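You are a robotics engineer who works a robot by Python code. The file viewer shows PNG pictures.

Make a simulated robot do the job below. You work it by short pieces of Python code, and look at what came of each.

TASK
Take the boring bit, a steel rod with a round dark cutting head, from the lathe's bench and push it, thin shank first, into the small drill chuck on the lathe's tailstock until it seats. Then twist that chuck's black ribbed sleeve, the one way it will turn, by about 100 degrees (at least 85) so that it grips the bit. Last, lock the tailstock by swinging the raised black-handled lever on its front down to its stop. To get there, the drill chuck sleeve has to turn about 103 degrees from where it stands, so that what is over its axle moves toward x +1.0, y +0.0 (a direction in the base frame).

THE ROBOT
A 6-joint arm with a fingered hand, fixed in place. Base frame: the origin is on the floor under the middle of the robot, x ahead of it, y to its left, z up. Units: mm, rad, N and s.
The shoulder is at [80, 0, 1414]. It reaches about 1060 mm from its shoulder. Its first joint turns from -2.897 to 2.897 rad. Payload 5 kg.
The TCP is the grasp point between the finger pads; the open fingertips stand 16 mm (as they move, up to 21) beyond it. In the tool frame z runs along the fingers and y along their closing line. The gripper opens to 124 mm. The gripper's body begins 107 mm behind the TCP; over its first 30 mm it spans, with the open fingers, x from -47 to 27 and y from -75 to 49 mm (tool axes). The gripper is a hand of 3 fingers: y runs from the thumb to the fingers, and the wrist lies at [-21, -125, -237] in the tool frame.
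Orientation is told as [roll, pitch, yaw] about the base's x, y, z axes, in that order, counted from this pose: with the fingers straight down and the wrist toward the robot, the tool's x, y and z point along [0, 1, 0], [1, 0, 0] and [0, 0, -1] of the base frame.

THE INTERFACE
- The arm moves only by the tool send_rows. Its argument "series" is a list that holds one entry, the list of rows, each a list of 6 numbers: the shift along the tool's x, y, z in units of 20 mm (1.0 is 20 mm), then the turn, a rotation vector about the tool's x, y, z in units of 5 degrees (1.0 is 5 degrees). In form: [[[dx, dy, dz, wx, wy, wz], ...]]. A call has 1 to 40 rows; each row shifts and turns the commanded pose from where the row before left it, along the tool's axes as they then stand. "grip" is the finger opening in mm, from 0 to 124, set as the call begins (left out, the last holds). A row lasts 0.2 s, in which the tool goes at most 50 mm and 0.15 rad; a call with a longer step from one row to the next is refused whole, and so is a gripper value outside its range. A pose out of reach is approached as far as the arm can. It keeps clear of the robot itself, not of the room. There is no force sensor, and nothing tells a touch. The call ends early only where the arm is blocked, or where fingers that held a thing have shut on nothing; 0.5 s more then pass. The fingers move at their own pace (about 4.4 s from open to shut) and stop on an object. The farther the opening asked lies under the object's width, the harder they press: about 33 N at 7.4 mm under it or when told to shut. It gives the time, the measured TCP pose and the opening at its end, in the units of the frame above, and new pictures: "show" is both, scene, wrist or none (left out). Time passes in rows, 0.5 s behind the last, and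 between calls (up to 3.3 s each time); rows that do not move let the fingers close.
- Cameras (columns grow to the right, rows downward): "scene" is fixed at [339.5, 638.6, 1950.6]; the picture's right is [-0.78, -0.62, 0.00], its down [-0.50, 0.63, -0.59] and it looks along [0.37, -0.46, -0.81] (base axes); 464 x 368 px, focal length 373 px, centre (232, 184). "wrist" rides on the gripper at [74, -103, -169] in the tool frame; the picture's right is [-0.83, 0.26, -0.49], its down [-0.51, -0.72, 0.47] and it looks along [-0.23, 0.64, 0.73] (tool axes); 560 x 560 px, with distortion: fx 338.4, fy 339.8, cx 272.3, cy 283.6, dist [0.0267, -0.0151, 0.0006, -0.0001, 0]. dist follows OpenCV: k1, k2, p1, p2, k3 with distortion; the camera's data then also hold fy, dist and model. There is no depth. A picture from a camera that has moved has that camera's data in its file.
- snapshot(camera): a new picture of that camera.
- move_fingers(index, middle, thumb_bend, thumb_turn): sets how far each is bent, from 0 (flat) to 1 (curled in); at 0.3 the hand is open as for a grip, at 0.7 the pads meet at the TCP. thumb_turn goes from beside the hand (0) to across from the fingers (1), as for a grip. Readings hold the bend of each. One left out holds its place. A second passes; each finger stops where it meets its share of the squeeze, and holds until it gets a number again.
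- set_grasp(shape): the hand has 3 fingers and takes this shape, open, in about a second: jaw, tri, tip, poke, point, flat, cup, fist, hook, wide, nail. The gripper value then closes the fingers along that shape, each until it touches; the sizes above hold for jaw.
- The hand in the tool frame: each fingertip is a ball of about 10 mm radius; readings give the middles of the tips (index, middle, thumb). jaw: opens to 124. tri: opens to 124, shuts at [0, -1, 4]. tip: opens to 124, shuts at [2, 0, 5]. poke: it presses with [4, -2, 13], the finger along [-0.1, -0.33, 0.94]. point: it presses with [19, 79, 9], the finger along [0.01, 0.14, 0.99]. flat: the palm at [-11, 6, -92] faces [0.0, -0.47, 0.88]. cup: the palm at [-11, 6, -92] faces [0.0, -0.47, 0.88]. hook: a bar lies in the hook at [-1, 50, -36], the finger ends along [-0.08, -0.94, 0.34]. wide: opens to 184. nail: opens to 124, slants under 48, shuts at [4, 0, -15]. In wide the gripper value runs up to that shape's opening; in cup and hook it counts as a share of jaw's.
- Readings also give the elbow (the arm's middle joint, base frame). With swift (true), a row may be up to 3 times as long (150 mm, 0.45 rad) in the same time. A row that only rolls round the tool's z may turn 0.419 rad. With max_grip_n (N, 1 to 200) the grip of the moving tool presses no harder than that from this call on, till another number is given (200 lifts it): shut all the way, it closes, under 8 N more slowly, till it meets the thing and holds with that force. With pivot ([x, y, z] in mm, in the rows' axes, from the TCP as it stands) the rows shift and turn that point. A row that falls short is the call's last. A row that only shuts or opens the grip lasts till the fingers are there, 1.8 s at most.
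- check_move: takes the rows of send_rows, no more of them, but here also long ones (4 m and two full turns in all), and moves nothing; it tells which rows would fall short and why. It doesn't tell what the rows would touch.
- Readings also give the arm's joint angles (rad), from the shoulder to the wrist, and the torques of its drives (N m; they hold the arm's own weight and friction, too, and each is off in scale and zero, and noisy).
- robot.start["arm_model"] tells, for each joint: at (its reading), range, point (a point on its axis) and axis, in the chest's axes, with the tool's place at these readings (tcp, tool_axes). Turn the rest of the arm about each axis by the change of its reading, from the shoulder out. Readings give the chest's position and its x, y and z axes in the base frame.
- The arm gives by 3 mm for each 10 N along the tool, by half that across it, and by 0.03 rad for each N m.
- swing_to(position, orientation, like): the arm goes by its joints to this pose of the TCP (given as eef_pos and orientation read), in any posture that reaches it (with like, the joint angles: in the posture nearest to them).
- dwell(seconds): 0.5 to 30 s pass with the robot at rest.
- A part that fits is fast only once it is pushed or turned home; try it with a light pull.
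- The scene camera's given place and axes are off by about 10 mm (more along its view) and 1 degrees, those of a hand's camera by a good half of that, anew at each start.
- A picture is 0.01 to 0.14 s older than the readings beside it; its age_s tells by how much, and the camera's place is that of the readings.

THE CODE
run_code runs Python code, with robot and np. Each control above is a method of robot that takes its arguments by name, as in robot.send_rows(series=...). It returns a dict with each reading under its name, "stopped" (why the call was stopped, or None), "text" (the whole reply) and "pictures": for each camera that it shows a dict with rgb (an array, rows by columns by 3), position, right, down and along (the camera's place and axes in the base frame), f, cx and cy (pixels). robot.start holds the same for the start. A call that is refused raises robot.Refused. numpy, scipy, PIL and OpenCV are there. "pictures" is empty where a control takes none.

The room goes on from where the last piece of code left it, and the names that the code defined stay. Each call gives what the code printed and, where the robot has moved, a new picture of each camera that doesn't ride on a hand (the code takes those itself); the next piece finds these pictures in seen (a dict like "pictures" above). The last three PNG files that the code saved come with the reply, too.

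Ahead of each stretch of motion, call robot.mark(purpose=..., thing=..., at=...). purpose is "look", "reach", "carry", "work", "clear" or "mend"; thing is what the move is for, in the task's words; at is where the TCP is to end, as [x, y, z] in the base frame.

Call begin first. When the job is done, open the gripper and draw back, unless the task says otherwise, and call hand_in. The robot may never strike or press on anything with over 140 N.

Request:
begin()

```text
The code runs in /workdir/runs/start0.
clock: 0.0
eef_pos: [654.2, -405.7, 1287.2]
orientation: [0.001, 0.0, 0.001]
gripper_width: 123.5
shape: jaw
bend: [0.3, 0.3, 0.3, 0.97]
fingertips: [[9.0, 71.5, 4.0], [-15.7, 72.1, 5.1], [-0.2, -71.9, 2.2]]
joint angles: [0.761, 1.054, 0.0, 1.491, 0.475, -1.998, -0.442]
joint torques: [-0.01, 27.19, -0.37, 8.24, 0.63, 1.75, 0.0]
elbow: [355.7, -265.1, 1242.9]
chest position: [1.1, -0.7, 1414.3]
chest axes: [[1.0, 0.0, 0.0], [0.0, 1.0, 0.0001], [0.0, -0.0001, 1.0]]
at 0 s; pictures: scene
```

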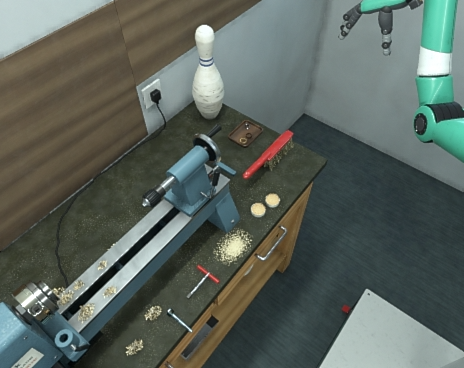

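```python
import numpy as np, cv2
from PIL import Image
s=robot.start
print(s.keys())
for k,v in s.items():
    if k not in('pictures','text'): print(k,v)
print(s['pictures'].keys())
p=s['pictures']['scene']
print({k:v for k,v in p.items() if k!='rgb'})
def save(img,name,scale=1,box=None):
    im=Image.fromarray(np.asarray(img).astype(np.uint8))
    if box: im=im.crop(box)
    im=im.resize((int(im.width*scale),int(im.height*scale)),Image.LANCZOS)
    im.save(name)
save(p['rgb'],'s0.png',3)
w=robot.snapshot(camera='wrist')
print(w['text'])
print({k:v for k,v in w['pictures']['wrist'].items() if k!='rgb'})
save(w['pictures']['wrist']['rgb'],'w0.png',2)
```

```text
dict_keys(['stopped', 'text', 'clock', 'eef_pos', 'orientation', 'gripper_width', 'shape', 'bend', 'fingertips', 'joint angles', 'joint torques', 'elbow', 'chest position', 'chest axes', 'pictures', 'arm_model'])
stopped None
clock 0.0
eef_pos [654.2, -405.7, 1287.2]
orientation [0.001, 0.0, 0.001]
gripper_width 123.5
shape jaw
bend [0.3, 0.3, 0.3, 0.97]
fingertips [[9.0, 71.5, 4.0], [-15.7, 72.1, 5.1], [-0.2, -71.9, 2.2]]
joint angles [0.761, 1.054, 0.0, 1.491, 0.475, -1.998, -0.442]
joint torques [-0.01, 27.19, -0.37, 8.24, 0.63, 1.75, 0.0]
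elbow [355.7, -265.1, 1242.9]
chest position [1.1, -0.7, 1414.3]
chest axes [[1.0, 0.0, 0.0], [0.0, 1.0, 0.0001], [0.0, -0.0001, 1.0]]
arm_model {'at': [0.76166, 1.054, 0.0, 1.49016, 0.47403, -1.9991, -0.44087], 'range': [[-2.86234, 2.86234], [-1.15192, 2.16421], [0.0, 0.0], [0.03491, 2.56563], [-2.86234, 2.86234], [-2.00713, 0.95993], [-3.00197, 3.00197]], 'point': [[80.0, 0.1, 106.9], [80.0, 0.1, 0.2], [158.3, -74.6, -61.3], [355.2, -262.4, -170.4], [426.9, -330.8, -95.3], [528.7, -427.9, 111.6], [570.9, -427.9, 55.7]], 'axis': [[0.0, -0.0001, -1.0], [-0.6902, -0.7237, 0.0], [0.0, 0.0, 0.0], [-0.6902, -0.7237, 0.0], [0.407, -0.3882, 0.8268], [-0.3409, -0.9044, -0.2567], [0.6019, -0.0001, -0.7986]], 'slides': [False, False, False, False, False, False, False], 'tcp': [653.6, -406.6, -125.9], 'tool_axes': [[0.0001, 1.0, -0.0001], [1.0, -0.0001, 0.0001], [0.0001, -0.0001, -1.0]]}
dict_keys(['scene', 'wrist'])
{'position': array([ 339.5,  638.6, 1950.6]), 'right': array([-0.7839, -0.6209,  0.    ]), 'down': array([-0.5001,  0.6314, -0.5927]), 'along': array([ 0.368 , -0.4646, -0.8054]), 'f': 372.6, 'cx': 232.0, 'cy': 184.0, 'age_s': 0.021}
taken
{'position': array([ 550.6, -333.1, 1454.7]), 'right': array([ 0.2618, -0.8301,  0.4924]), 'down': array([-0.7225, -0.5068, -0.4702]), 'along': array([ 0.6399, -0.2327, -0.7324]), 'f': 338.4, 'cx': 272.3, 'cy': 283.6, 'fy': 339.8, 'dist': array([ 0.0267, -0.0151,  0.0006, -0.0001,  0.    ]), 'model': 'radial', 'age_s': 0.017}
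at 0 s; pictures: s0.png, w0.png
```

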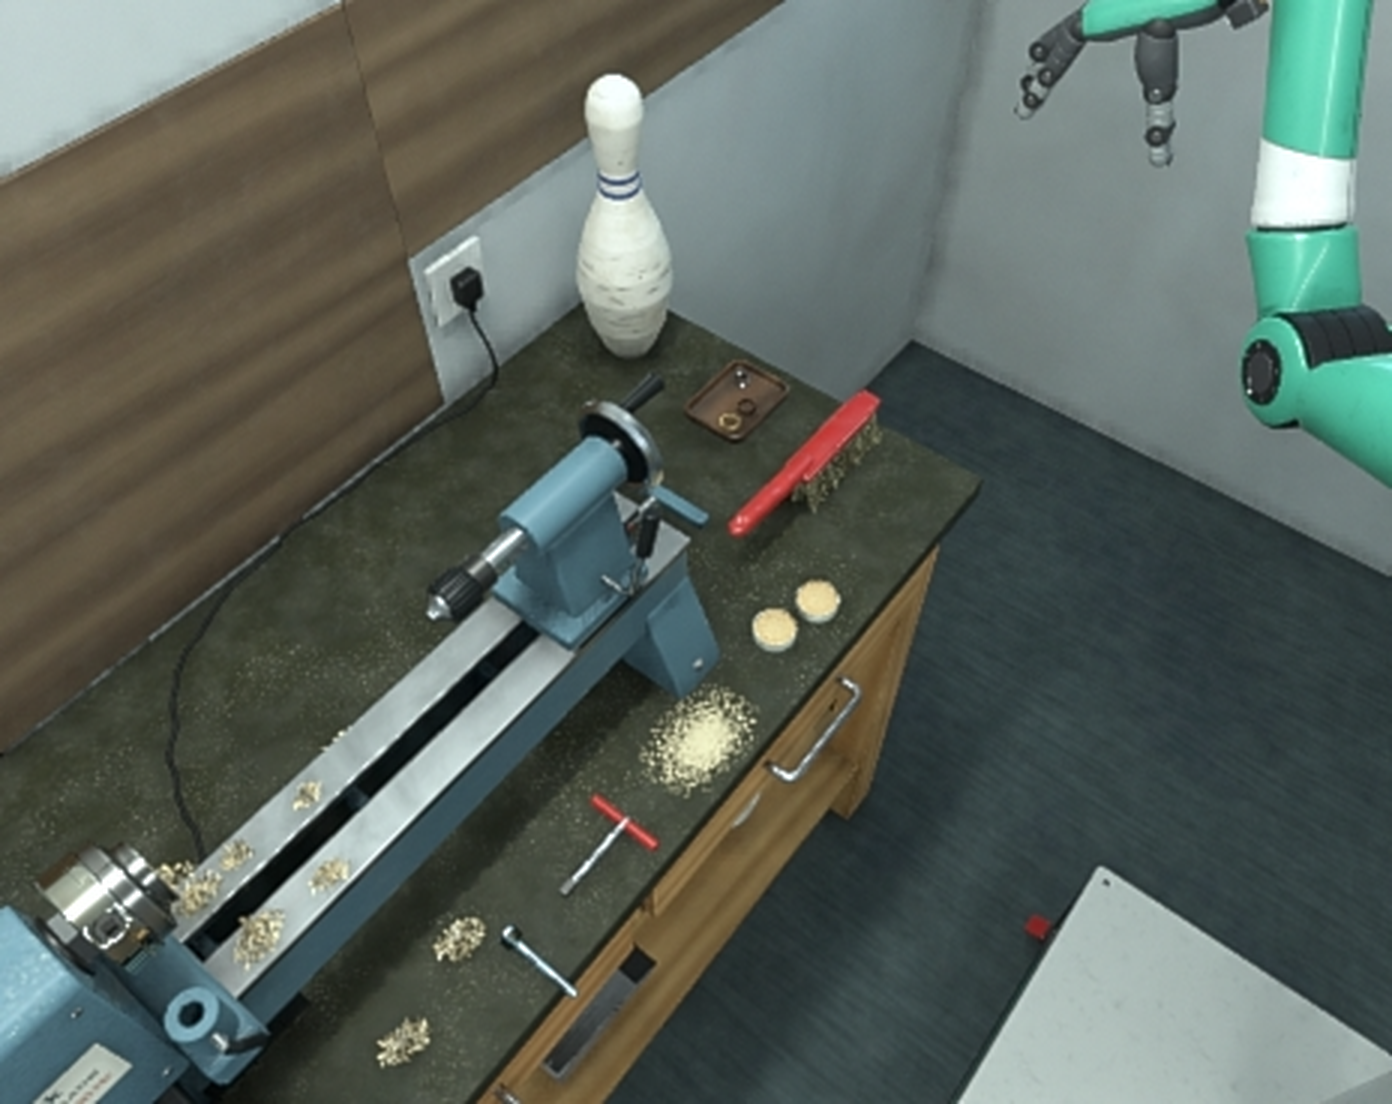

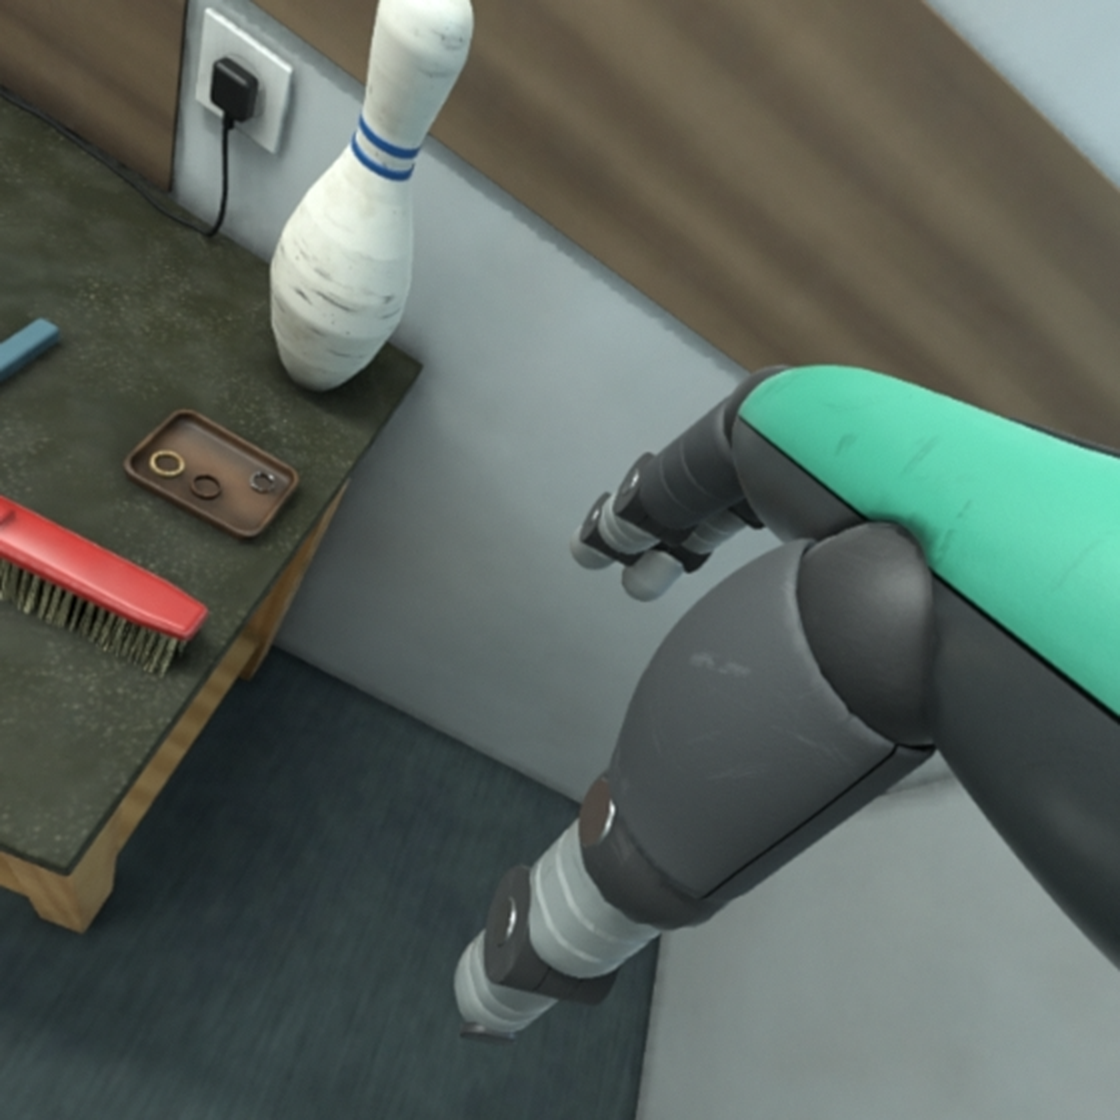

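```python
from scipy.spatial.transform import Rotation as Rot
np.set_printoptions(precision=3,suppress=True)
S0=s['pictures']['scene']; W0=w['pictures']['wrist']
def ray(c,u,v):
    if 'dist' in c and c['dist'] is not None:
        K=np.array([[c['f'],0,c['cx']],[0,c['fy'],c['cy']],[0,0,1]])
        x,y=cv2.undistortPoints(np.array([[[u,v]]],float),K,np.array(c['dist'],float))[0,0]
    else:
        x=(u-c['cx'])/c['f'];y=(v-c['cy'])/c['f']
    d=np.array(c['along'])+x*np.array(c['right'])+y*np.array(c['down'])
    return np.array(c['position'],float),d/np.linalg.norm(d)
def proj(c,P):
    P=np.atleast_2d(np.array(P,float))-c['position']
    z=P@c['along'];x=P@c['right']/z;y=P@c['down']/z
    if 'dist' in c:
        k1,k2,p1,p2,k3=c['dist'];r2=x*x+y*y;f=1+k1*r2+k2*r2*r2+k3*r2**3
        xd=x*f+2*p1*x*y+p2*(r2+2*x*x);yd=y*f+p1*(r2+2*y*y)+2*p2*x*y
        return np.stack([c['cx']+c['f']*xd,c['cy']+c['fy']*yd],1).squeeze()
    return np.stack([c['cx']+c['f']*x,c['cy']+c['f']*y],1).squeeze()
def tri(obs):
    A=np.zeros((3,3));b=np.zeros(3);R=[ray(*o) for o in obs]
    for o,d in R:
        M=np.eye(3)-np.outer(d,d);A+=M;b+=M@o
    P=np.linalg.solve(A,b)
    return P,[round(float(np.linalg.norm(np.cross(P-o,d))),2) for o,d in R]
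def onz(c,u,v,z):
    o,d=ray(c,u,v);return o+d*(z-o[2])/d[2]
def U(x,y,sc,box=(0,0)): return ((x+.5)/sc-.5+box[0],(y+.5)/sc-.5+box[1])
for n,a,b in [('corner',(981,480),(68,868)),('gold',(730,421),(167,463)),('brown',(747,407),(205,486)),('silver',(741,378),(263,482)),('toolrest end',(703,520),(50,328)),('plug',(466,288),(232,88))]:
    print(n,tri([(S0,*U(*a,3)),(W0,*U(*b,2))]))
save(S0['rgb'],'a.png',9,(130,115,250,235))
save(S0['rgb'],'b.png',10,(140,255,240,355))
```

```text
corner (array([ 615.447, -278.001,  891.708]), [2.31, 2.31])
gold (array([ 910.686, -152.91 ,  904.686]), [2.88, 2.88])
brown (array([ 910.059, -187.714,  902.631]), [2.42, 2.42])
silver (array([ 945.551, -222.928,  903.792]), [3.67, 3.67])
toolrest end (array([891.412, -24.394, 921.012]), [52.9, 52.9])
plug (array([1208.448,  -13.192, 1054.914]), [3.54, 3.54])
at 0 s; pictures: a.png, b.png
```

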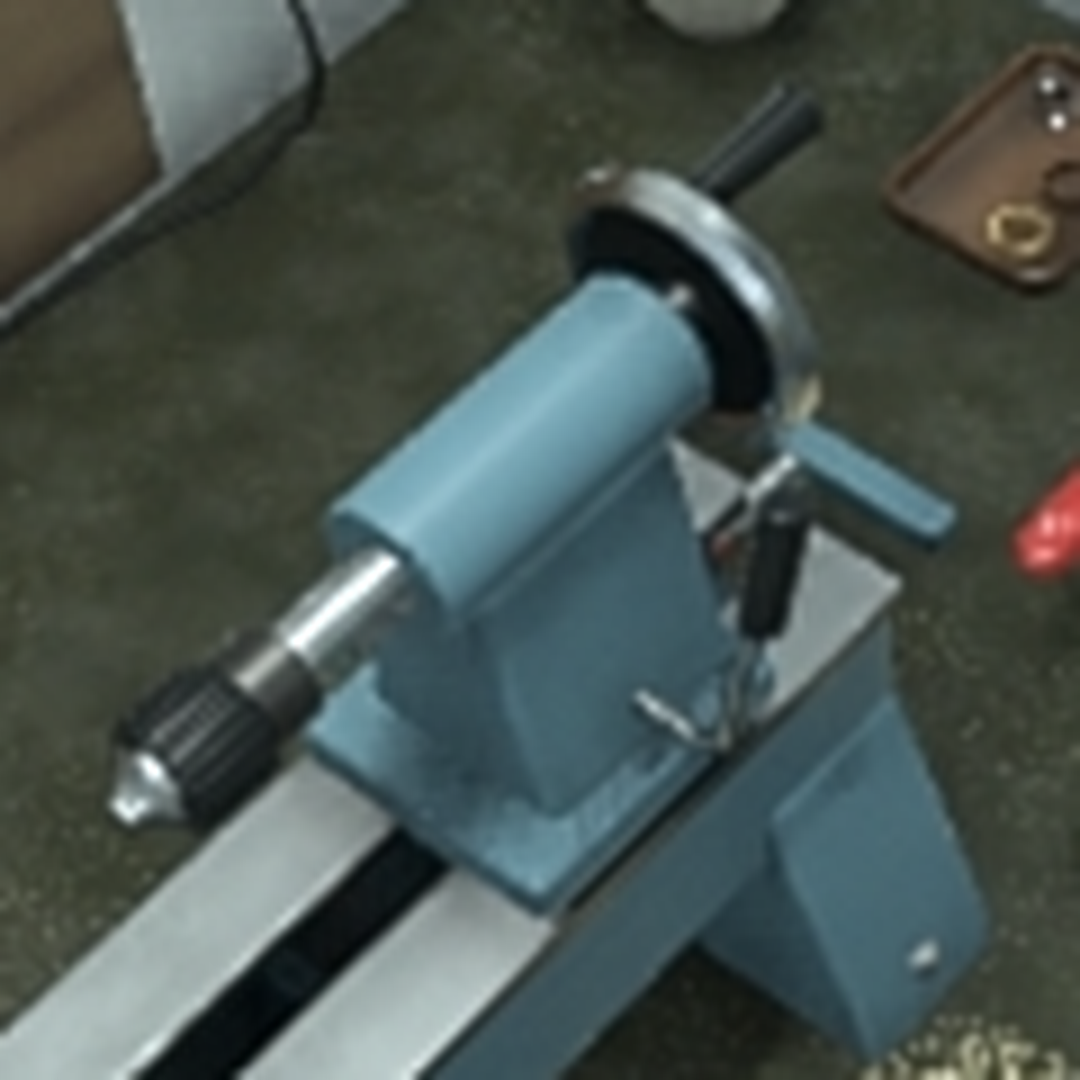

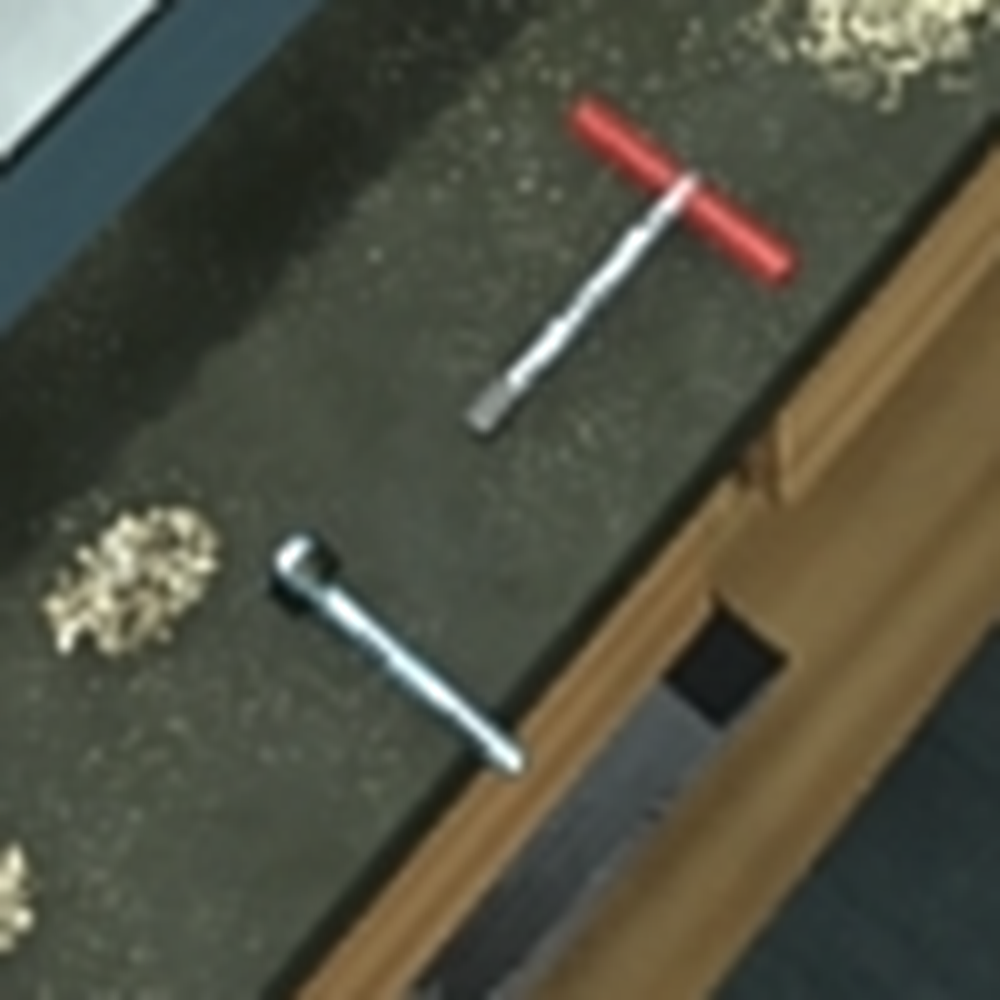

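```python
bb=(140,255);ab=(130,115)
for n,a,z in [('bit head',(300,570),910),('bit tip',(520,768),903),('edge1',(520,690),898),('edge2',(990,130),898),('edge3',(270,990),898),('key end',(482,420),903),('keyT',(685,185),903)]:
    print(n,onz(S0,*U(*a,10,bb),z))
print('corner',onz(S0,*U(981,480,3),898))
print('foot',onz(S0,*U(680,700,3),898),onz(S0,*U(720,660,3),898))
for z in (1000,1020,1040,1060):
    print(z,'bed end front',onz(S0,*U(900,580,9,ab),z),'bed front', onz(S0,*U(240,992,3),z),'bed back',onz(S0,*U(200,868,3),z),onz(S0,*U(300,755,9,ab),z))
for z in (1140,1160,1180,1200,1220):
    print(z,'chuck nose',onz(S0,*U(122,810,9,ab),z),'wheel hub',onz(S0,*U(680,300,9,ab),z))
print(tri([(S0,*U(800,432,9,ab)),(W0,*U(50,328,2))]))
```

```text
bit head [678.205 489.584 910.   ]
bit tip [596.747 489.994 903.   ]
edge1 [611.822 473.94  898.   ]
edge2 [611.068 263.99  898.   ]
edge3 [611.807 571.81  898.   ]
key end [669.425 425.621 903.   ]
keyT [670.096 335.745 903.   ]
corner [ 616.133 -272.445  898.   ]
foot [713.849 195.176 898.   ] [710.659 129.554 898.   ]
1000 bed end front [ 792.307   79.527 1000.   ] bed front [ 790.072  672.682 1000.   ] bed back [ 902.191  628.235 1000.   ] [ 906.403  265.698 1000.   ]
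1020 bed end front [ 782.78    91.289 1020.   ] bed front [ 780.593  671.965 1020.   ] bed back [ 890.353  628.453 1020.   ] [ 894.475  273.544 1020.   ]
1040 bed end front [ 773.253  103.052 1040.   ] bed front [ 771.113  671.247 1040.   ] bed back [ 878.514  628.671 1040.   ] [ 882.548  281.389 1040.   ]
1060 bed end front [ 763.726  114.814 1060.   ] bed front [ 761.633  670.53  1060.   ] bed back [ 866.675  628.89  1060.   ] [ 870.621  289.235 1060.   ]
1140 chuck nose [ 849.616  366.198 1140.   ] wheel hub [ 852.156  117.331 1140.   ]
1160 chuck nose [ 837.03   372.919 1160.   ] wheel hub [ 839.507  130.193 1160.   ]
1180 chuck nose [ 824.444  379.64  1180.   ] wheel hub [ 826.859  143.054 1180.   ]
1200 chuck nose [ 811.858  386.361 1200.   ] wheel hub [ 814.21   155.915 1200.   ]
1220 chuck nose [ 799.272  393.082 1220.   ] wheel hub [ 801.561  168.777 1220.   ]
(array([937.023, -16.443, 911.149]), [21.61, 21.61])
at 0 s; pictures: none, as the robot has not moved
```

```python
from scipy.optimize import least_squares
am=s['arm_model'];CH=np.array(s['chest position'])
Q0=np.array(am['at']);PT=np.array(am['point']);AX=np.array(am['axis']);RG=np.array(am['range'])
R0=np.array([[0,1,0],[1,0,0],[0,0,-1.]]).T
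def fk(q,full=False):
    R=np.eye(3);t=np.zeros(3);pts=[]
    for i in range(7):
        pts.append(R@PT[i]+t+CH)
        if i==2: continue
        Ri=Rot.from_rotvec(AX[i]/np.linalg.norm(AX[i])*(q[i]-Q0[i])).as_matrix()
        t=t+R@(PT[i]-Ri@PT[i]);R=R@Ri
    p=R@np.array(am['tcp'])+t+CH;Rt=R@np.array(am['tool_axes']).T
    return (p,Rt,np.array(pts)) if full else (p,Rt)
IDX=[0,1,3,4,5,6]
def ik(p,R,q0):
    def f(x):
        q=np.zeros(7);q[IDX]=x;pp,RR=fk(q)
        return np.r_[pp-p,300*Rot.from_matrix(RR@R.T).as_rotvec()]
    x0=np.clip(np.array(q0)[IDX],RG[IDX,0]+1e-4,RG[IDX,1]-1e-4)
    r=least_squares(f,x0,bounds=(RG[IDX,0],RG[IDX,1]),max_nfev=60)
    q=np.zeros(7);q[IDX]=r.x;return q,np.linalg.norm(r.fun)
def allik(p,R,n=14):
    rng=np.random.default_rng(0);out=[]
    for k in range(n):
        q0=rng.uniform(RG[:,0],RG[:,1]);q0[0]=-.5;q0[1]=1;q0[3]=1
        q,e=ik(np.array(p,float),R,q0)
        if e<1 and not any(np.abs(q-o).max()<.05 for o in out): out.append(q)
    return out
def Rof(o): return Rot.from_euler('xyz',o).as_matrix()@R0
def oof(R): return Rot.from_matrix(R@R0.T).as_euler('xyz')
D=np.pi/180
def Rup(t):  # x_tool=-y
    z=np.array([np.sin(t*D),0,-np.cos(t*D)]);x=np.array([0,-1.,0]);return np.array([x,np.cross(z,x),z]).T
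def Rdn(t):
    z=np.array([np.sin(t*D),0,-np.cos(t*D)]);x=np.array([0,1.,0]);return np.array([x,np.cross(z,x),z]).T
print('pick+90',allik([655,490,915],Rof([0,0,90*D])))
print('pick-90',allik([655,490,915],Rof([0,0,-90*D])))
for t in (50,60,75,90,110,130,150):
    print('up',t,allik([830,450,1170],Rup(t)),allik([830,340,1170],Rup(t)))
for t in (-20,-10,0,30,60,80,100):
    print('dn',t,allik([830,340,1170],Rdn(t)))
```

```text
pick+90 [array([-0.551,  0.813,  0.   ,  0.851,  0.556, -1.329, -1.063])]
pick-90 []
up 50 [] [array([-0.51 ,  1.16 ,  0.   ,  0.887, -0.114, -1.846, -2.674])]
up 60 [array([-0.662,  1.245,  0.   ,  0.644, -0.243, -1.566, -2.518])] [array([-0.539,  1.021,  0.   ,  1.121, -0.207, -1.788, -2.684])]
up 75 [array([-0.708,  1.026,  0.   ,  0.978, -0.414, -1.477, -2.508])] [array([-0.581,  0.849,  0.   ,  1.344, -0.345, -1.611, -2.679])]
up 90 [array([-0.745,  0.876,  0.   ,  1.119, -0.601, -1.28 , -2.44 ])] [array([-0.616,  0.703,  0.   ,  1.457, -0.491, -1.361, -2.628])]
up 110 [array([-0.773,  0.748,  0.   ,  1.114,  2.19 ,  0.96 ,  0.953]), array([-0.774,  0.749,  0.   ,  1.116, -0.95 , -0.964, -2.19 ])] [array([-0.643,  0.56 ,  0.   ,  1.454, -0.769, -0.969, -2.425])]
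up 130 [array([-0.77 ,  0.738,  0.   ,  0.883,  1.547,  0.769,  1.553]), array([-0.77 ,  0.738,  0.   ,  0.884, -1.594, -0.769, -1.589])] [array([-0.64 ,  0.514,  0.   ,  1.273,  1.771,  0.654,  1.282]), array([-0.639,  0.514,  0.   ,  1.273, -1.371, -0.654, -1.86 ])]
up 150 [] [array([-0.606,  0.617,  0.   ,  0.865,  0.855,  0.769,  2.186]), array([-0.606,  0.616,  0.   ,  0.866, -2.286, -0.768, -0.956])]
dn -20 [array([-0.421,  1.39 ,  0.   ,  0.443, -0.12 , -1.561,  0.406])]
dn -10 [array([-0.446,  1.163,  0.   ,  0.9  , -0.198, -1.632,  0.391])]
dn 0 [array([-0.473,  1.023,  0.   ,  1.148, -0.278, -1.58 ,  0.385])]
dn 30 [array([-0.549,  0.694,  0.   ,  1.531, -0.547, -1.175,  0.465])]
dn 60 [array([-0.587,  0.478,  0.   ,  1.521,  1.971,  0.639, -2.136]), array([-0.586,  0.477,  0.   ,  1.521, -1.171, -0.639,  1.006])]
dn 80 [array([-0.575,  0.457,  0.   ,  1.299,  1.003,  0.612, -1.195]), array([-0.574,  0.457,  0.   ,  1.299, -2.138, -0.611,  1.946])]
dn 100 [array([-0.537,  0.592,  0.   ,  0.85 , -2.731, -1.061,  2.522])]
at 0 s; pictures: none, as the robot has not moved
```

```python
from scipy.spatial.transform import Slerp, RotationSpline
from scipy.interpolate import CubicSpline, PchipInterpolator
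CMD=[np.array(s['eef_pos'],float),Rof(s['orientation'])]
LOG={}
Rs0=Rof(s['orientation'])
CAM_T=Rs0.T@(W0['position']-np.array(s['eef_pos']));CAM_R=Rs0.T@np.array([W0['right'],W0['down'],W0['along']]).T
def camat(p,R,T=None,CR=None):
    T=CAM_T if T is None else T;CR=CAM_R if CR is None else CR
    c={k:v for k,v in W0.items() if k!='rgb'};M=R@CR
    c.update(position=np.array(p)+R@T,right=M[:,0],down=M[:,1],along=M[:,2]);return c
def plan(wps,v=42,wv=0.125,ramp=2.0):
    P=[CMD[0]]+[np.array(a,float) for a,b in wps];RR=[CMD[1]]+[b for a,b in wps]
    cost=lambda p,q,A,B:max(np.linalg.norm(p-q)/v,np.linalg.norm(Rot.from_matrix(A.T@B).as_rotvec())/wv,1e-6)
    k=np.r_[0,np.cumsum([cost(P[i],P[i+1],RR[i],RR[i+1]) for i in range(len(P)-1)])]
    fp=PchipInterpolator(k,np.array(P));fr=Slerp(k,Rot.from_matrix(RR))
    u=np.linspace(0,k[-1],400);u[-1]=k[-1];pp=fp(u);rr=fr(u).as_matrix()
    c=np.r_[0,np.cumsum([cost(pp[i],pp[i+1],rr[i],rr[i+1]) for i in range(399)])]
    n=1
    while True:
        i=np.arange(n);wt=np.minimum(1,np.minimum((i+1)/(ramp+1),(n-i)/(ramp+1)))
        if wt.sum()>=c[-1]: break
        n+=1
    uu=np.clip(np.interp(np.cumsum(wt)/wt.sum()*c[-1],c,u),0,k[-1])
    return list(zip(fp(uu),fr(uu).as_matrix()))
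def torows(poses):
    p,R=CMD;rows=[]
    for q,Q in poses:
        rows.append([float(x) for x in np.r_[R.T@(q-p)/20,Rot.from_matrix(R.T@Q).as_rotvec()/(5*D)]]);p,R=q,Q
    return rows
def brief(r):
    print('stopped',r['stopped'],'t',r['clock'],'pos',r['eef_pos'],'cmd',CMD[0],'ori err deg',Rot.from_matrix(Rof(r['orientation'])@CMD[1].T).as_rotvec()/D)
    print(' width',r['gripper_width'],'bend',r['bend'],'tips',r['fingertips'],'\n q',r['joint angles'],'tau',r['joint torques'])
def run(poses,name,**kw):
    r=robot.send_rows(series=[torows(poses)],show=kw.pop('show','both'),**kw)
    CMD[0],CMD[1]=poses[-1];LOG[name]=r;brief(r)
    if r['stopped']: print(r['text'])
    return r
def chk(poses): print(len(poses),robot.check_move(series=[torows(poses)])['text'])
LOG['start']=s
T={'nose':[830,377,1170],'lever':[750,190,1130],'piv':[760,205,1060],'bit':[640,490,905],'wheel':[833,135,1170]}
for p,y in [((635,-40,1270),15),((630,0,1260),15),((620,200,1200),15),((620,230,1200),25),((620,250,1160),35),((650,470,1020),85),((655,490,970),90)]:
    c=camat(p,Rof([0,0,y*D]));print(p,y,{k:proj(c,v).round() for k,v in T.items()},ik(np.array(p,float),Rof([0,0,y*D]),Q0))
```

```text
(635, -40, 1270) 15 {'nose': array([42., 13.]), 'lever': array([108., 179.]), 'piv': array([ 98., 206.]), 'bit': array([-156.,  170.]), 'wheel': array([204., 163.])} (array([ 0.247,  0.662,  0.   ,  2.142,  0.421, -2.007, -0.166]), np.float64(73.62869183094176))
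(630, 0, 1260) 15 {'nose': array([74., 29.]), 'lever': array([142., 196.]), 'piv': array([127., 222.]), 'bit': array([-131.,  184.]), 'wheel': array([235., 179.])} (array([ 0.155,  0.623,  0.   ,  2.186,  0.347, -2.007, -0.134]), np.float64(71.88871012950082))
(620, 200, 1200) 15 {'nose': array([233., 109.]), 'lever': array([310., 290.]), 'piv': array([270., 304.]), 'bit': array([-10., 261.]), 'wheel': array([396., 264.])} (array([-0.334,  0.58 ,  0.   ,  2.148, -0.045, -2.007,  0.035]), np.float64(31.540071536286764))
(620, 230, 1200) 25 {'nose': array([289., 148.]), 'lever': array([344., 330.]), 'piv': array([301., 338.]), 'bit': array([ 48., 262.]), 'wheel': array([436., 315.])} (array([-0.346,  0.613,  0.   ,  2.099,  0.069, -2.007, -0.039]), np.float64(25.472777047560463))
(620, 250, 1160) 35 {'nose': array([355., 158.]), 'lever': array([398., 357.]), 'piv': array([343., 361.]), 'bit': array([ 94., 250.]), 'wheel': array([506., 356.])} (array([-0.345,  0.597,  0.   ,  2.045,  0.175, -2.007, -0.139]), np.float64(0.0378289871391175))
(650, 470, 1020) 85 {'nose': array([575., 457.]), 'lever': array([1034555., 2804342.]), 'piv': array([-10685., -43657.]), 'bit': array([208., 369.]), 'wheel': array([19208., 34349.])} (array([-0.536,  0.782,  0.   ,  1.197,  0.51 , -1.565, -0.841]), np.float64(7.543708076328999e-14))
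(655, 490, 970) 90 {'nose': array([-235372., -126059.]), 'lever': array([285., 320.]), 'piv': array([ 878272., 3660823.]), 'bit': array([219., 370.]), 'wheel': array([ 84., -65.])} (array([-0.551,  0.824,  0.   ,  0.979,  0.543, -1.447, -0.989]), np.float64(1.7486853473920954e-13))
at 0 s; pictures: none, as the robot has not moved
```

```python
def Ry(yaw,t): return Rot.from_euler('z',yaw*D).as_matrix()@Rdn(t)
for p,y,t in [((625,0,1210),25,15),((620,20,1200),30,15),((620,40,1190),30,12),((620,250,1130),45,5),((620,250,1140),40,5),((650,480,1000),88,0)]:
    c=camat(p,Ry(y,t));print(p,y,t,{k:proj(c,v).round() for k,v in T.items()},ik(np.array(p,float),Ry(y,t),Q0))
ps=plan([((620,30,1200),Ry(28,15))]);chk(ps)
```

```text
(625, 0, 1210) 25 15 {'nose': array([130.,  83.]), 'lever': array([170., 211.]), 'piv': array([147., 244.]), 'bit': array([-107.,  197.]), 'wheel': array([260., 208.])} (array([ 0.242,  0.517,  0.   ,  2.285,  0.563, -1.956, -0.228]), np.float64(5.930043117747988e-13))
(620, 20, 1200) 30 15 {'nose': array([173.,  99.]), 'lever': array([204., 222.]), 'piv': array([179., 253.]), 'bit': array([-54., 199.]), 'wheel': array([292., 222.])} (array([ 0.223,  0.495,  0.   ,  2.277,  0.612, -1.945, -0.266]), np.float64(5.566873809550422e-13))
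(620, 40, 1190) 30 12 {'nose': array([190.,  88.]), 'lever': array([224., 220.]), 'piv': array([197., 251.]), 'bit': array([-37., 192.]), 'wheel': array([314., 219.])} (array([ 0.157,  0.499,  0.   ,  2.264,  0.543, -1.975, -0.256]), np.float64(3.230004174798075e-13))
(620, 250, 1130) 45 5 {'nose': array([391., 177.]), 'lever': array([432., 378.]), 'piv': array([367., 385.]), 'bit': array([121., 251.]), 'wheel': array([555., 393.])} (array([-0.286,  0.504,  0.   ,  2.055,  0.342, -1.873, -0.279]), np.float64(2.4328353913211113e-13))
(620, 250, 1140) 40 5 {'nose': array([369., 170.]), 'lever': array([416., 368.]), 'piv': array([355., 376.]), 'bit': array([102., 256.]), 'wheel': array([530., 373.])} (array([-0.309,  0.512,  0.   ,  2.081,  0.27 , -1.888, -0.209]), np.float64(9.028631877403092e-13))
(650, 480, 1000) 88 0 {'nose': array([-2484., -1299.]), 'lever': array([ 7748., 21542.]), 'piv': array([-1490691., -6394314.]), 'bit': array([214., 373.]), 'wheel': array([1464., 2531.])} (array([-0.545,  0.798,  0.   ,  1.11 ,  0.528, -1.524, -0.911]), np.float64(4.634985850129748e-13))
13 would fall short: row 2, 3, 4, 5 (row 2: joint 5 at its end (1 is at the shoulder); short by 19.0 mm and 0.017 rad; another posture of the arm reaches the last pose)
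fingertips at the last pose, as now bent (base frame): [[677.0, 70.0, 1215.0], [690.0, 48.0, 1214.0], [559.0, -3.0, 1180.0]]
at 0 s; pictures: scene
```

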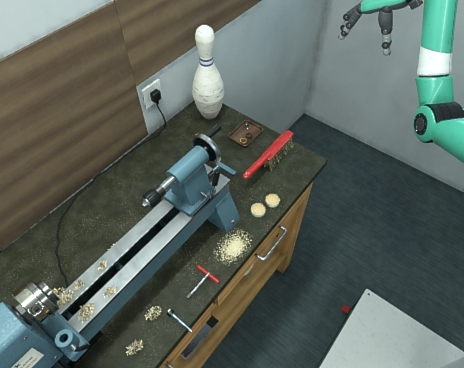

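```python
ps=plan([((645,-270,1250),Ry(8,13)),((620,30,1195),Ry(28,15))])
t=robot.check_move(series=[torows(ps)]);print(t)
if 'fall short' not in t['text'] or 'no row' in t['text'].lower():
    robot.mark(purpose='reach',thing='boring bit',at=[650,490,912])
    r=run(ps,'v1',grip=70)
    save(r['pictures']['wrist']['rgb'],'w.png',2)
```

```text
{'stopped': None, 'text': 'every row is in reach\nfingertips at the last pose, as now bent (base frame): [[677.0, 70.0, 1209.0], [690.0, 48.0, 1209.0], [559.0, -3.0, 1175.0]]', 'every row is in reach': '', 'fingertips at the last pose, as now bent (base frame)': [[677.0, 70.0, 1209.0], [690.0, 48.0, 1209.0], [559.0, -3.0, 1175.0]], 'pictures': {}}
stopped None t 3.1 pos [619.8, 29.0, 1195.4] cmd [ 620.   30. 1195.] ori err deg [-0.222  0.064 -0.313]
 width 68.6 bend [0.47, 0.47, 0.49, 1.0] tips [[8.4, 43.5, 5.3], [-16.3, 45.7, 4.7], [-0.4, -45.6, 2.9]] 
 q [0.187, 0.48, 0.0, 2.295, 0.548, -1.936, -0.243] tau [0.46, 17.81, 0.09, 6.81, 0.42, 2.53, 0.08]
at 3 s; pictures: scene, w.png
```

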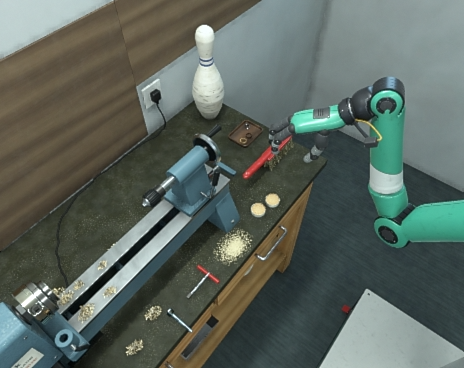

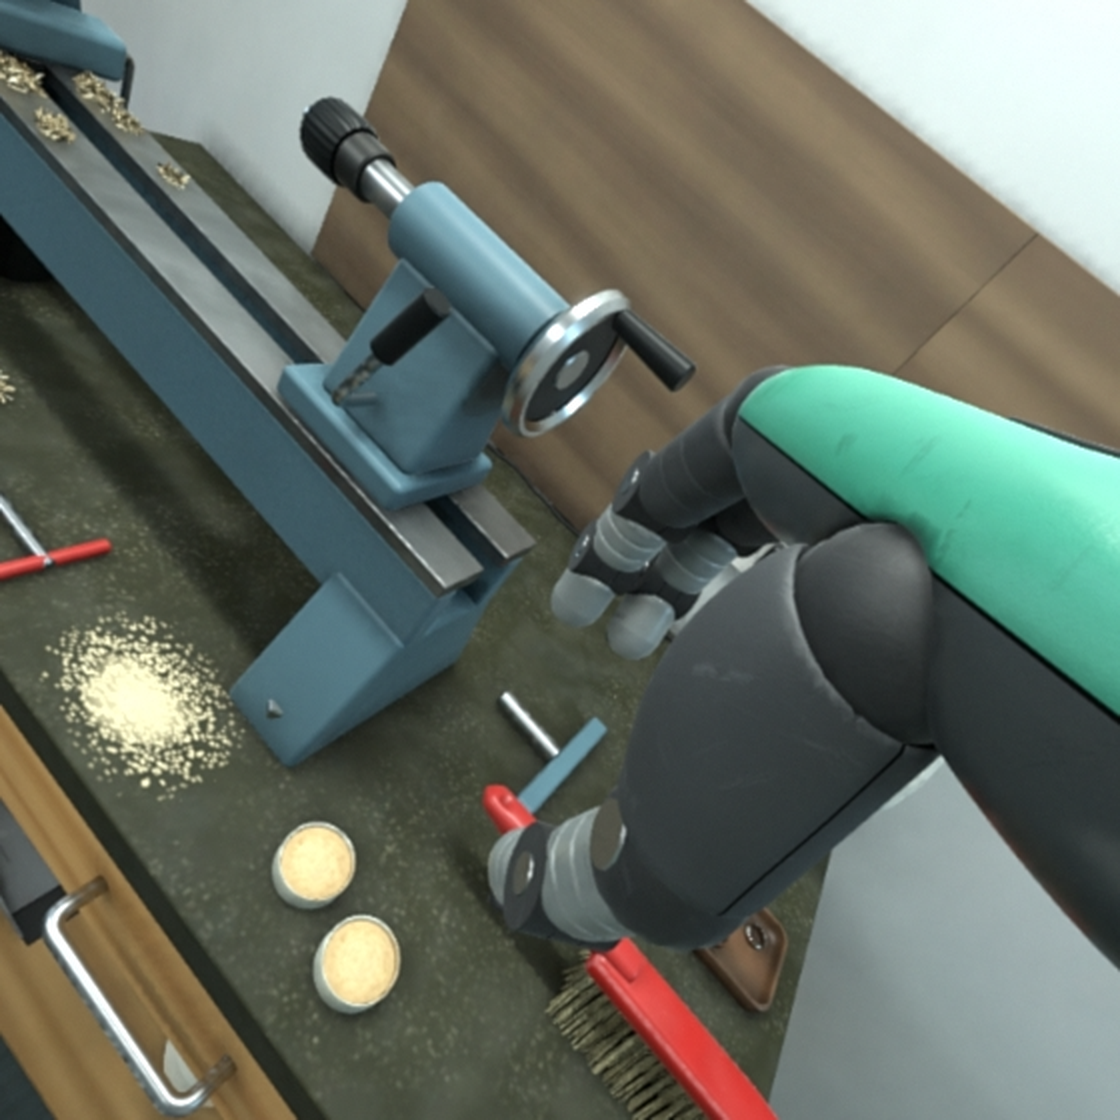

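```python
W1=LOG['v1']['pictures']['wrist'];S1=LOG['v1']['pictures']['scene']
for n,a,b in [('bed corner',(900,580),(445,587)),('lever top',(785,505),(437,303)),('lever piv',(716,745),(340,400)),('handle bottom',(762,630),(383,353)),('bolt',(925,958),(274,709)),('crank end',(805,105),(684,377)),('sleeve mid',(200,745),(332,133))]:
    print(n,tri([(S0,*U(*a,9,ab)),(W1,*U(*b,2))]))
T['sleeveback']=[830,310,1170]
for p,y,t in [((620,240,1130),36,3),((620,220,1130),34,3),((620,260,1110),36,0),((620,280,1090),38,0),((625,300,1080),40,0)]:
    c=camat(p,Ry(y,t));print(p,y,t,{k:proj(c,v).round() for k,v in T.items()},ik(np.array(p,float),Ry(y,t),Q0))
save(W1['rgb'],'a.png',5,(120,30,360,270))
```

```text
bed corner (array([ 754.247,  125.785, 1075.829]), [2.06, 2.06])
lever top (array([ 731.946,  204.431, 1209.049]), [2.94, 2.94])
lever piv (array([ 737.615,  234.609, 1122.503]), [0.87, 0.87])
handle bottom (array([ 730.75 ,  218.554, 1168.15 ]), [1.5, 1.5])
bolt (array([717.498, 159.663, 922.1  ]), [0.0, 0.0])
crank end (array([ 805.203,  106.804, 1244.335]), [3.06, 3.06])
sleeve mid (array([ 801.91 ,  364.087, 1206.708]), [4.38, 4.38])
(620, 240, 1130) 36 3 {'nose': array([364., 140.]), 'lever': array([415., 340.]), 'piv': array([354., 351.]), 'bit': array([ 91., 239.]), 'wheel': array([528., 340.]), 'sleeveback': array([404., 189.])} (array([-0.313,  0.502,  0.   ,  2.081,  0.212, -1.902, -0.175]), np.float64(1.832339246484682e-13))
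(620, 220, 1130) 34 3 {'nose': array([346., 120.]), 'lever': array([398., 315.]), 'piv': array([340., 330.]), 'bit': array([ 76., 228.]), 'wheel': array([507., 313.]), 'sleeveback': array([386., 169.])} (array([-0.281,  0.489,  0.   ,  2.106,  0.211, -1.914, -0.17 ]), np.float64(2.4327370306845824e-13))
(620, 260, 1110) 36 0 {'nose': array([400., 129.]), 'lever': array([456., 352.]), 'piv': array([384., 357.]), 'bit': array([106., 233.]), 'wheel': array([578., 353.]), 'sleeveback': array([444., 184.])} (array([-0.361,  0.506,  0.   ,  2.017,  0.168, -1.89 , -0.162]), np.float64(4.4891152564043295e-13))
(620, 280, 1090) 38 0 {'nose': array([437., 134.]), 'lever': array([501., 375.]), 'piv': array([416., 376.]), 'bit': array([122., 237.]), 'wheel': array([632., 379.]), 'sleeveback': array([484., 193.])} (array([-0.391,  0.486,  0.   ,  1.977,  0.168, -1.831, -0.176]), np.float64(3.9470912955771695e-13))
(625, 300, 1080) 40 0 {'nose': array([465., 149.]), 'lever': array([536., 410.]), 'piv': array([438., 404.]), 'bit': array([133., 246.]), 'wheel': array([676., 417.]), 'sleeveback': array([516., 212.])} (array([-0.416,  0.494,  0.   ,  1.924,  0.172, -1.788, -0.19 ]), np.float64(6.78970932114012e-13))
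at 3 s; pictures: a.png
```

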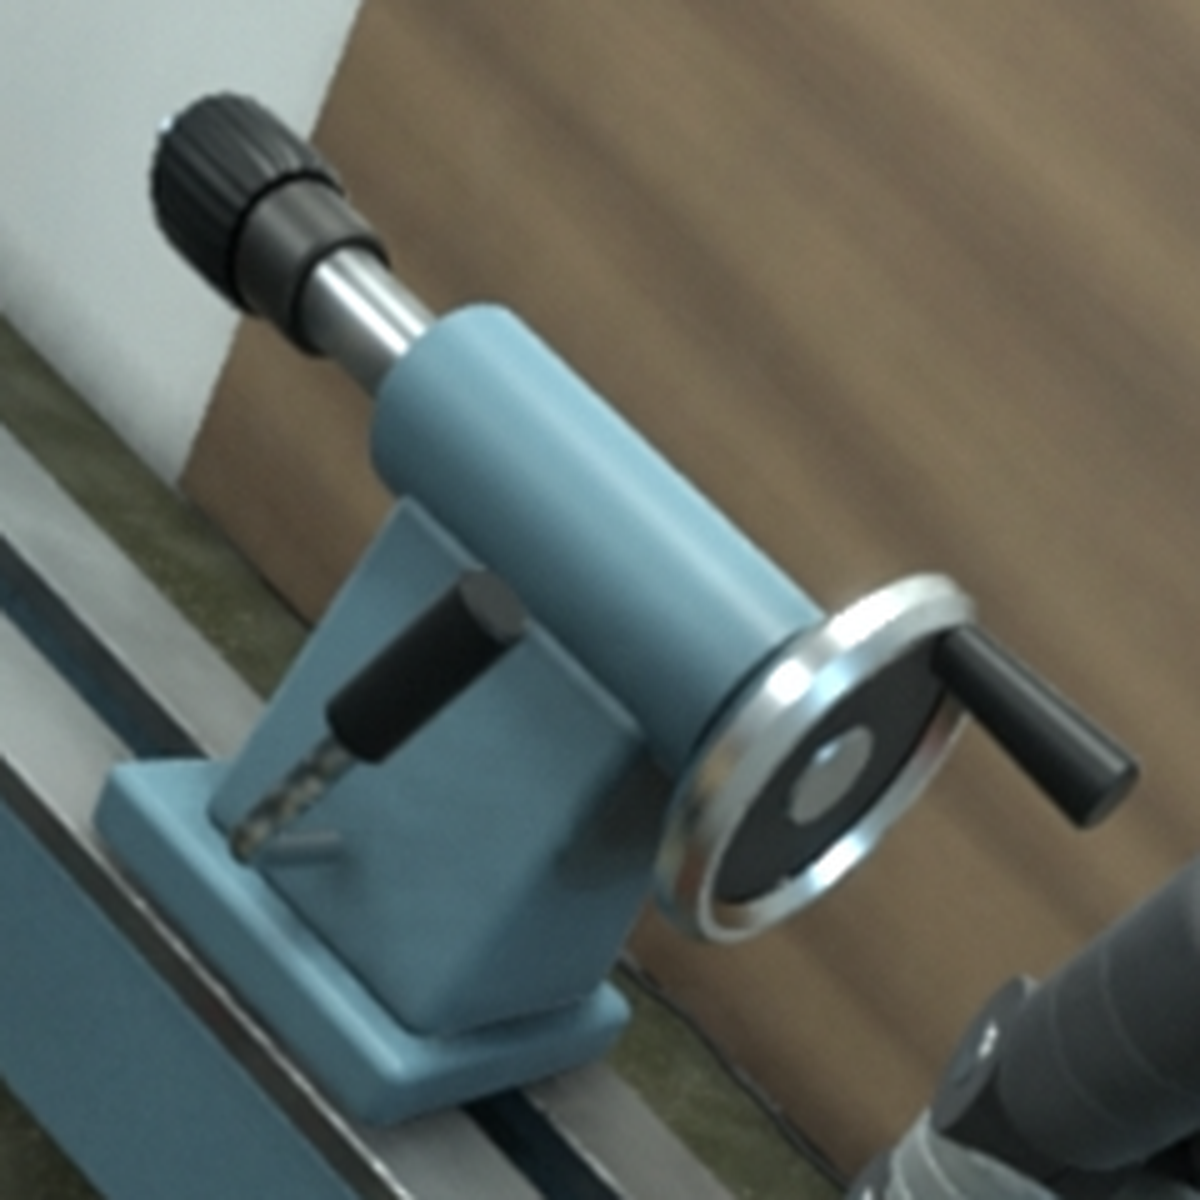

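```python
T={'nose':[806,392,1207],'sb':[806,335,1207],'lever':[732,204,1209],'piv':[737,234,1122],'bit':[640,490,905]}
for p,y,t in [((605,260,1130),36,4),((605,290,1110),40,4),((605,300,1110),42,4)]:
    c=camat(p,Ry(y,t));print(p,y,t,{k:proj(c,v).round() for k,v in T.items()},ik(np.array(p,float),Ry(y,t),Q0))
ps=plan([((605,290,1110),Ry(40,4))])
t=robot.check_move(series=[torows(ps)]);print(t['text'])
if 'every row' in t['text']:
    r=run(ps,'v2',grip=45)
    save(r['pictures']['wrist']['rgb'],'w.png',2)
```

```text
(605, 260, 1130) 36 4 {'nose': array([387., 114.]), 'sb': array([425., 159.]), 'lever': array([513., 302.]), 'piv': array([390., 320.]), 'bit': array([107., 253.])} (array([-0.363,  0.479,  0.   ,  2.115,  0.182, -1.892, -0.144]), np.float64(3.54716767469195e-13))
(605, 290, 1110) 40 4 {'nose': array([437., 131.]), 'sb': array([479., 179.]), 'lever': array([591., 344.]), 'piv': array([437., 352.]), 'bit': array([133., 263.])} (array([-0.404,  0.465,  0.   ,  2.058,  0.198, -1.824, -0.175]), np.float64(8.968907627828532e-13))
(605, 300, 1110) 42 4 {'nose': array([451., 145.]), 'sb': array([493., 195.]), 'lever': array([609., 368.]), 'piv': array([448., 369.]), 'bit': array([142., 269.])} (array([-0.414,  0.475,  0.   ,  2.039,  0.214, -1.818, -0.191]), np.float64(3.6188271100545267e-13))
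every row is in reach
fingertips at the last pose, as now bent (base frame): [[634.0, 324.0, 1107.0], [650.0, 306.0, 1107.0], [570.0, 260.0, 1103.0]]
stopped None t 5.3 pos [606.4, 288.2, 1110.1] cmd [ 605.  290. 1110.] ori err deg [-0.198 -0.03  -0.42 ]
 width 42.7 bend [0.55, 0.55, 0.57, 1.0] tips [[7.8, 32.4, 5.3], [-15.1, 31.7, 5.0], [-0.1, -32.4, 4.4]] 
 q [-0.401, 0.469, 0.0, 2.054, 0.192, -1.827, -0.175] tau [0.43, 19.08, -0.12, 9.36, 0.37, 2.24, 0.0]
at 5 s; pictures: scene, w.png
```

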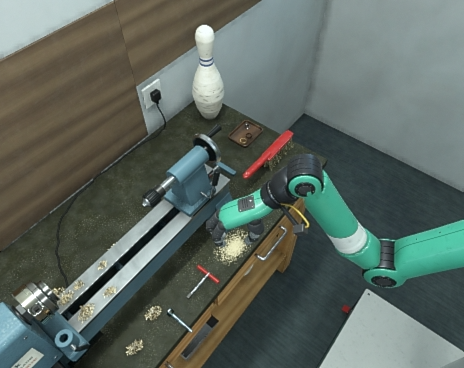

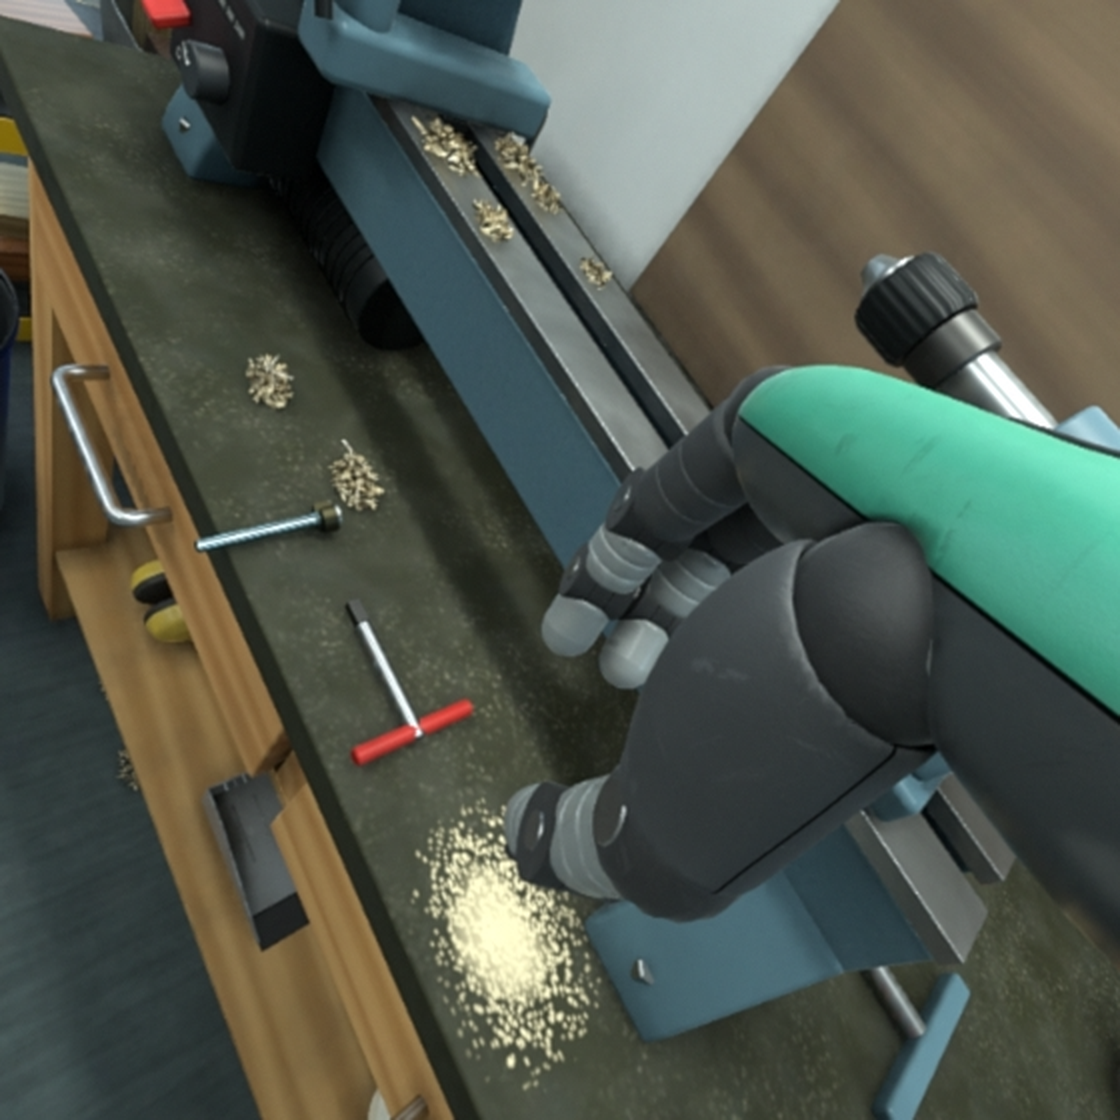

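```python
W2=LOG['v2']['pictures']['wrist'];S2=LOG['v2']['pictures']['scene']
for n,a,b in [('head',(303,572),(328,518)),('tip',(520,768),(197,546)),('keyend',(480,425),(353,603)),('keyT',(685,188),(417,733)),('red1',(578,108),(471,708)),('red2',(790,272),(355,757))]:
    print(n,tri([(S0,*U(*a,10,bb)),(W2,*U(*b,2))]))
print(tri([(W1,*U(274,709,2)),(W2,*U(642,970,2))]),tri([(W1,*U(46,559,2)),(W2,*U(417,733,2))]),tri([(W1,*U(445,587,2)),(W2,*U(963,960,2))]))
save(W2['rgb'],'a.png',10,(85,220,195,310))
save(W2['rgb'],'b.png',8,(410,110,540,230))
for k in ('start','v1','v2'):
    r=LOG[k];c=r['pictures']['wrist'];R=Rof(r['orientation'])
    print(k,R.T@(c['position']-r['eef_pos']),[ (proj(c,np.array(r['eef_pos'])+R@np.array(f))*2+.5).round() for f in r['fingertips']])
```

```text
head (array([680.542, 488.069, 902.983]), [1.1, 1.1])
tip (array([599.963, 488.659, 895.133]), [1.26, 1.26])
keyend (array([670.895, 426.025, 900.164]), [1.13, 1.13])
keyT (array([671.69 , 334.763, 898.892]), [0.97, 0.97])
red1 (array([713.644, 335.286, 898.661]), [0.96, 0.96])
red2 (array([629.968, 336.248, 901.539]), [1.07, 1.07])
(array([718.935, 160.128, 921.39 ]), [0.84, 0.84]) (array([669.937, 333.626, 903.502]), [0.21, 0.21]) (array([ 751.94 ,  126.384, 1077.328]), [1.45, 1.45])
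start [  72.871 -103.527 -167.427] [array([583., 531.]), array([634., 565.]), array([483., 966.])]
v1 [  74.86  -103.082 -166.678] [array([570., 592.]), array([629., 621.]), array([522., 859.])]
v2 [  74.733 -102.816 -166.495] [array([565., 618.]), array([620., 652.]), array([533., 813.])]
at 5 s; pictures: a.png, b.png
```

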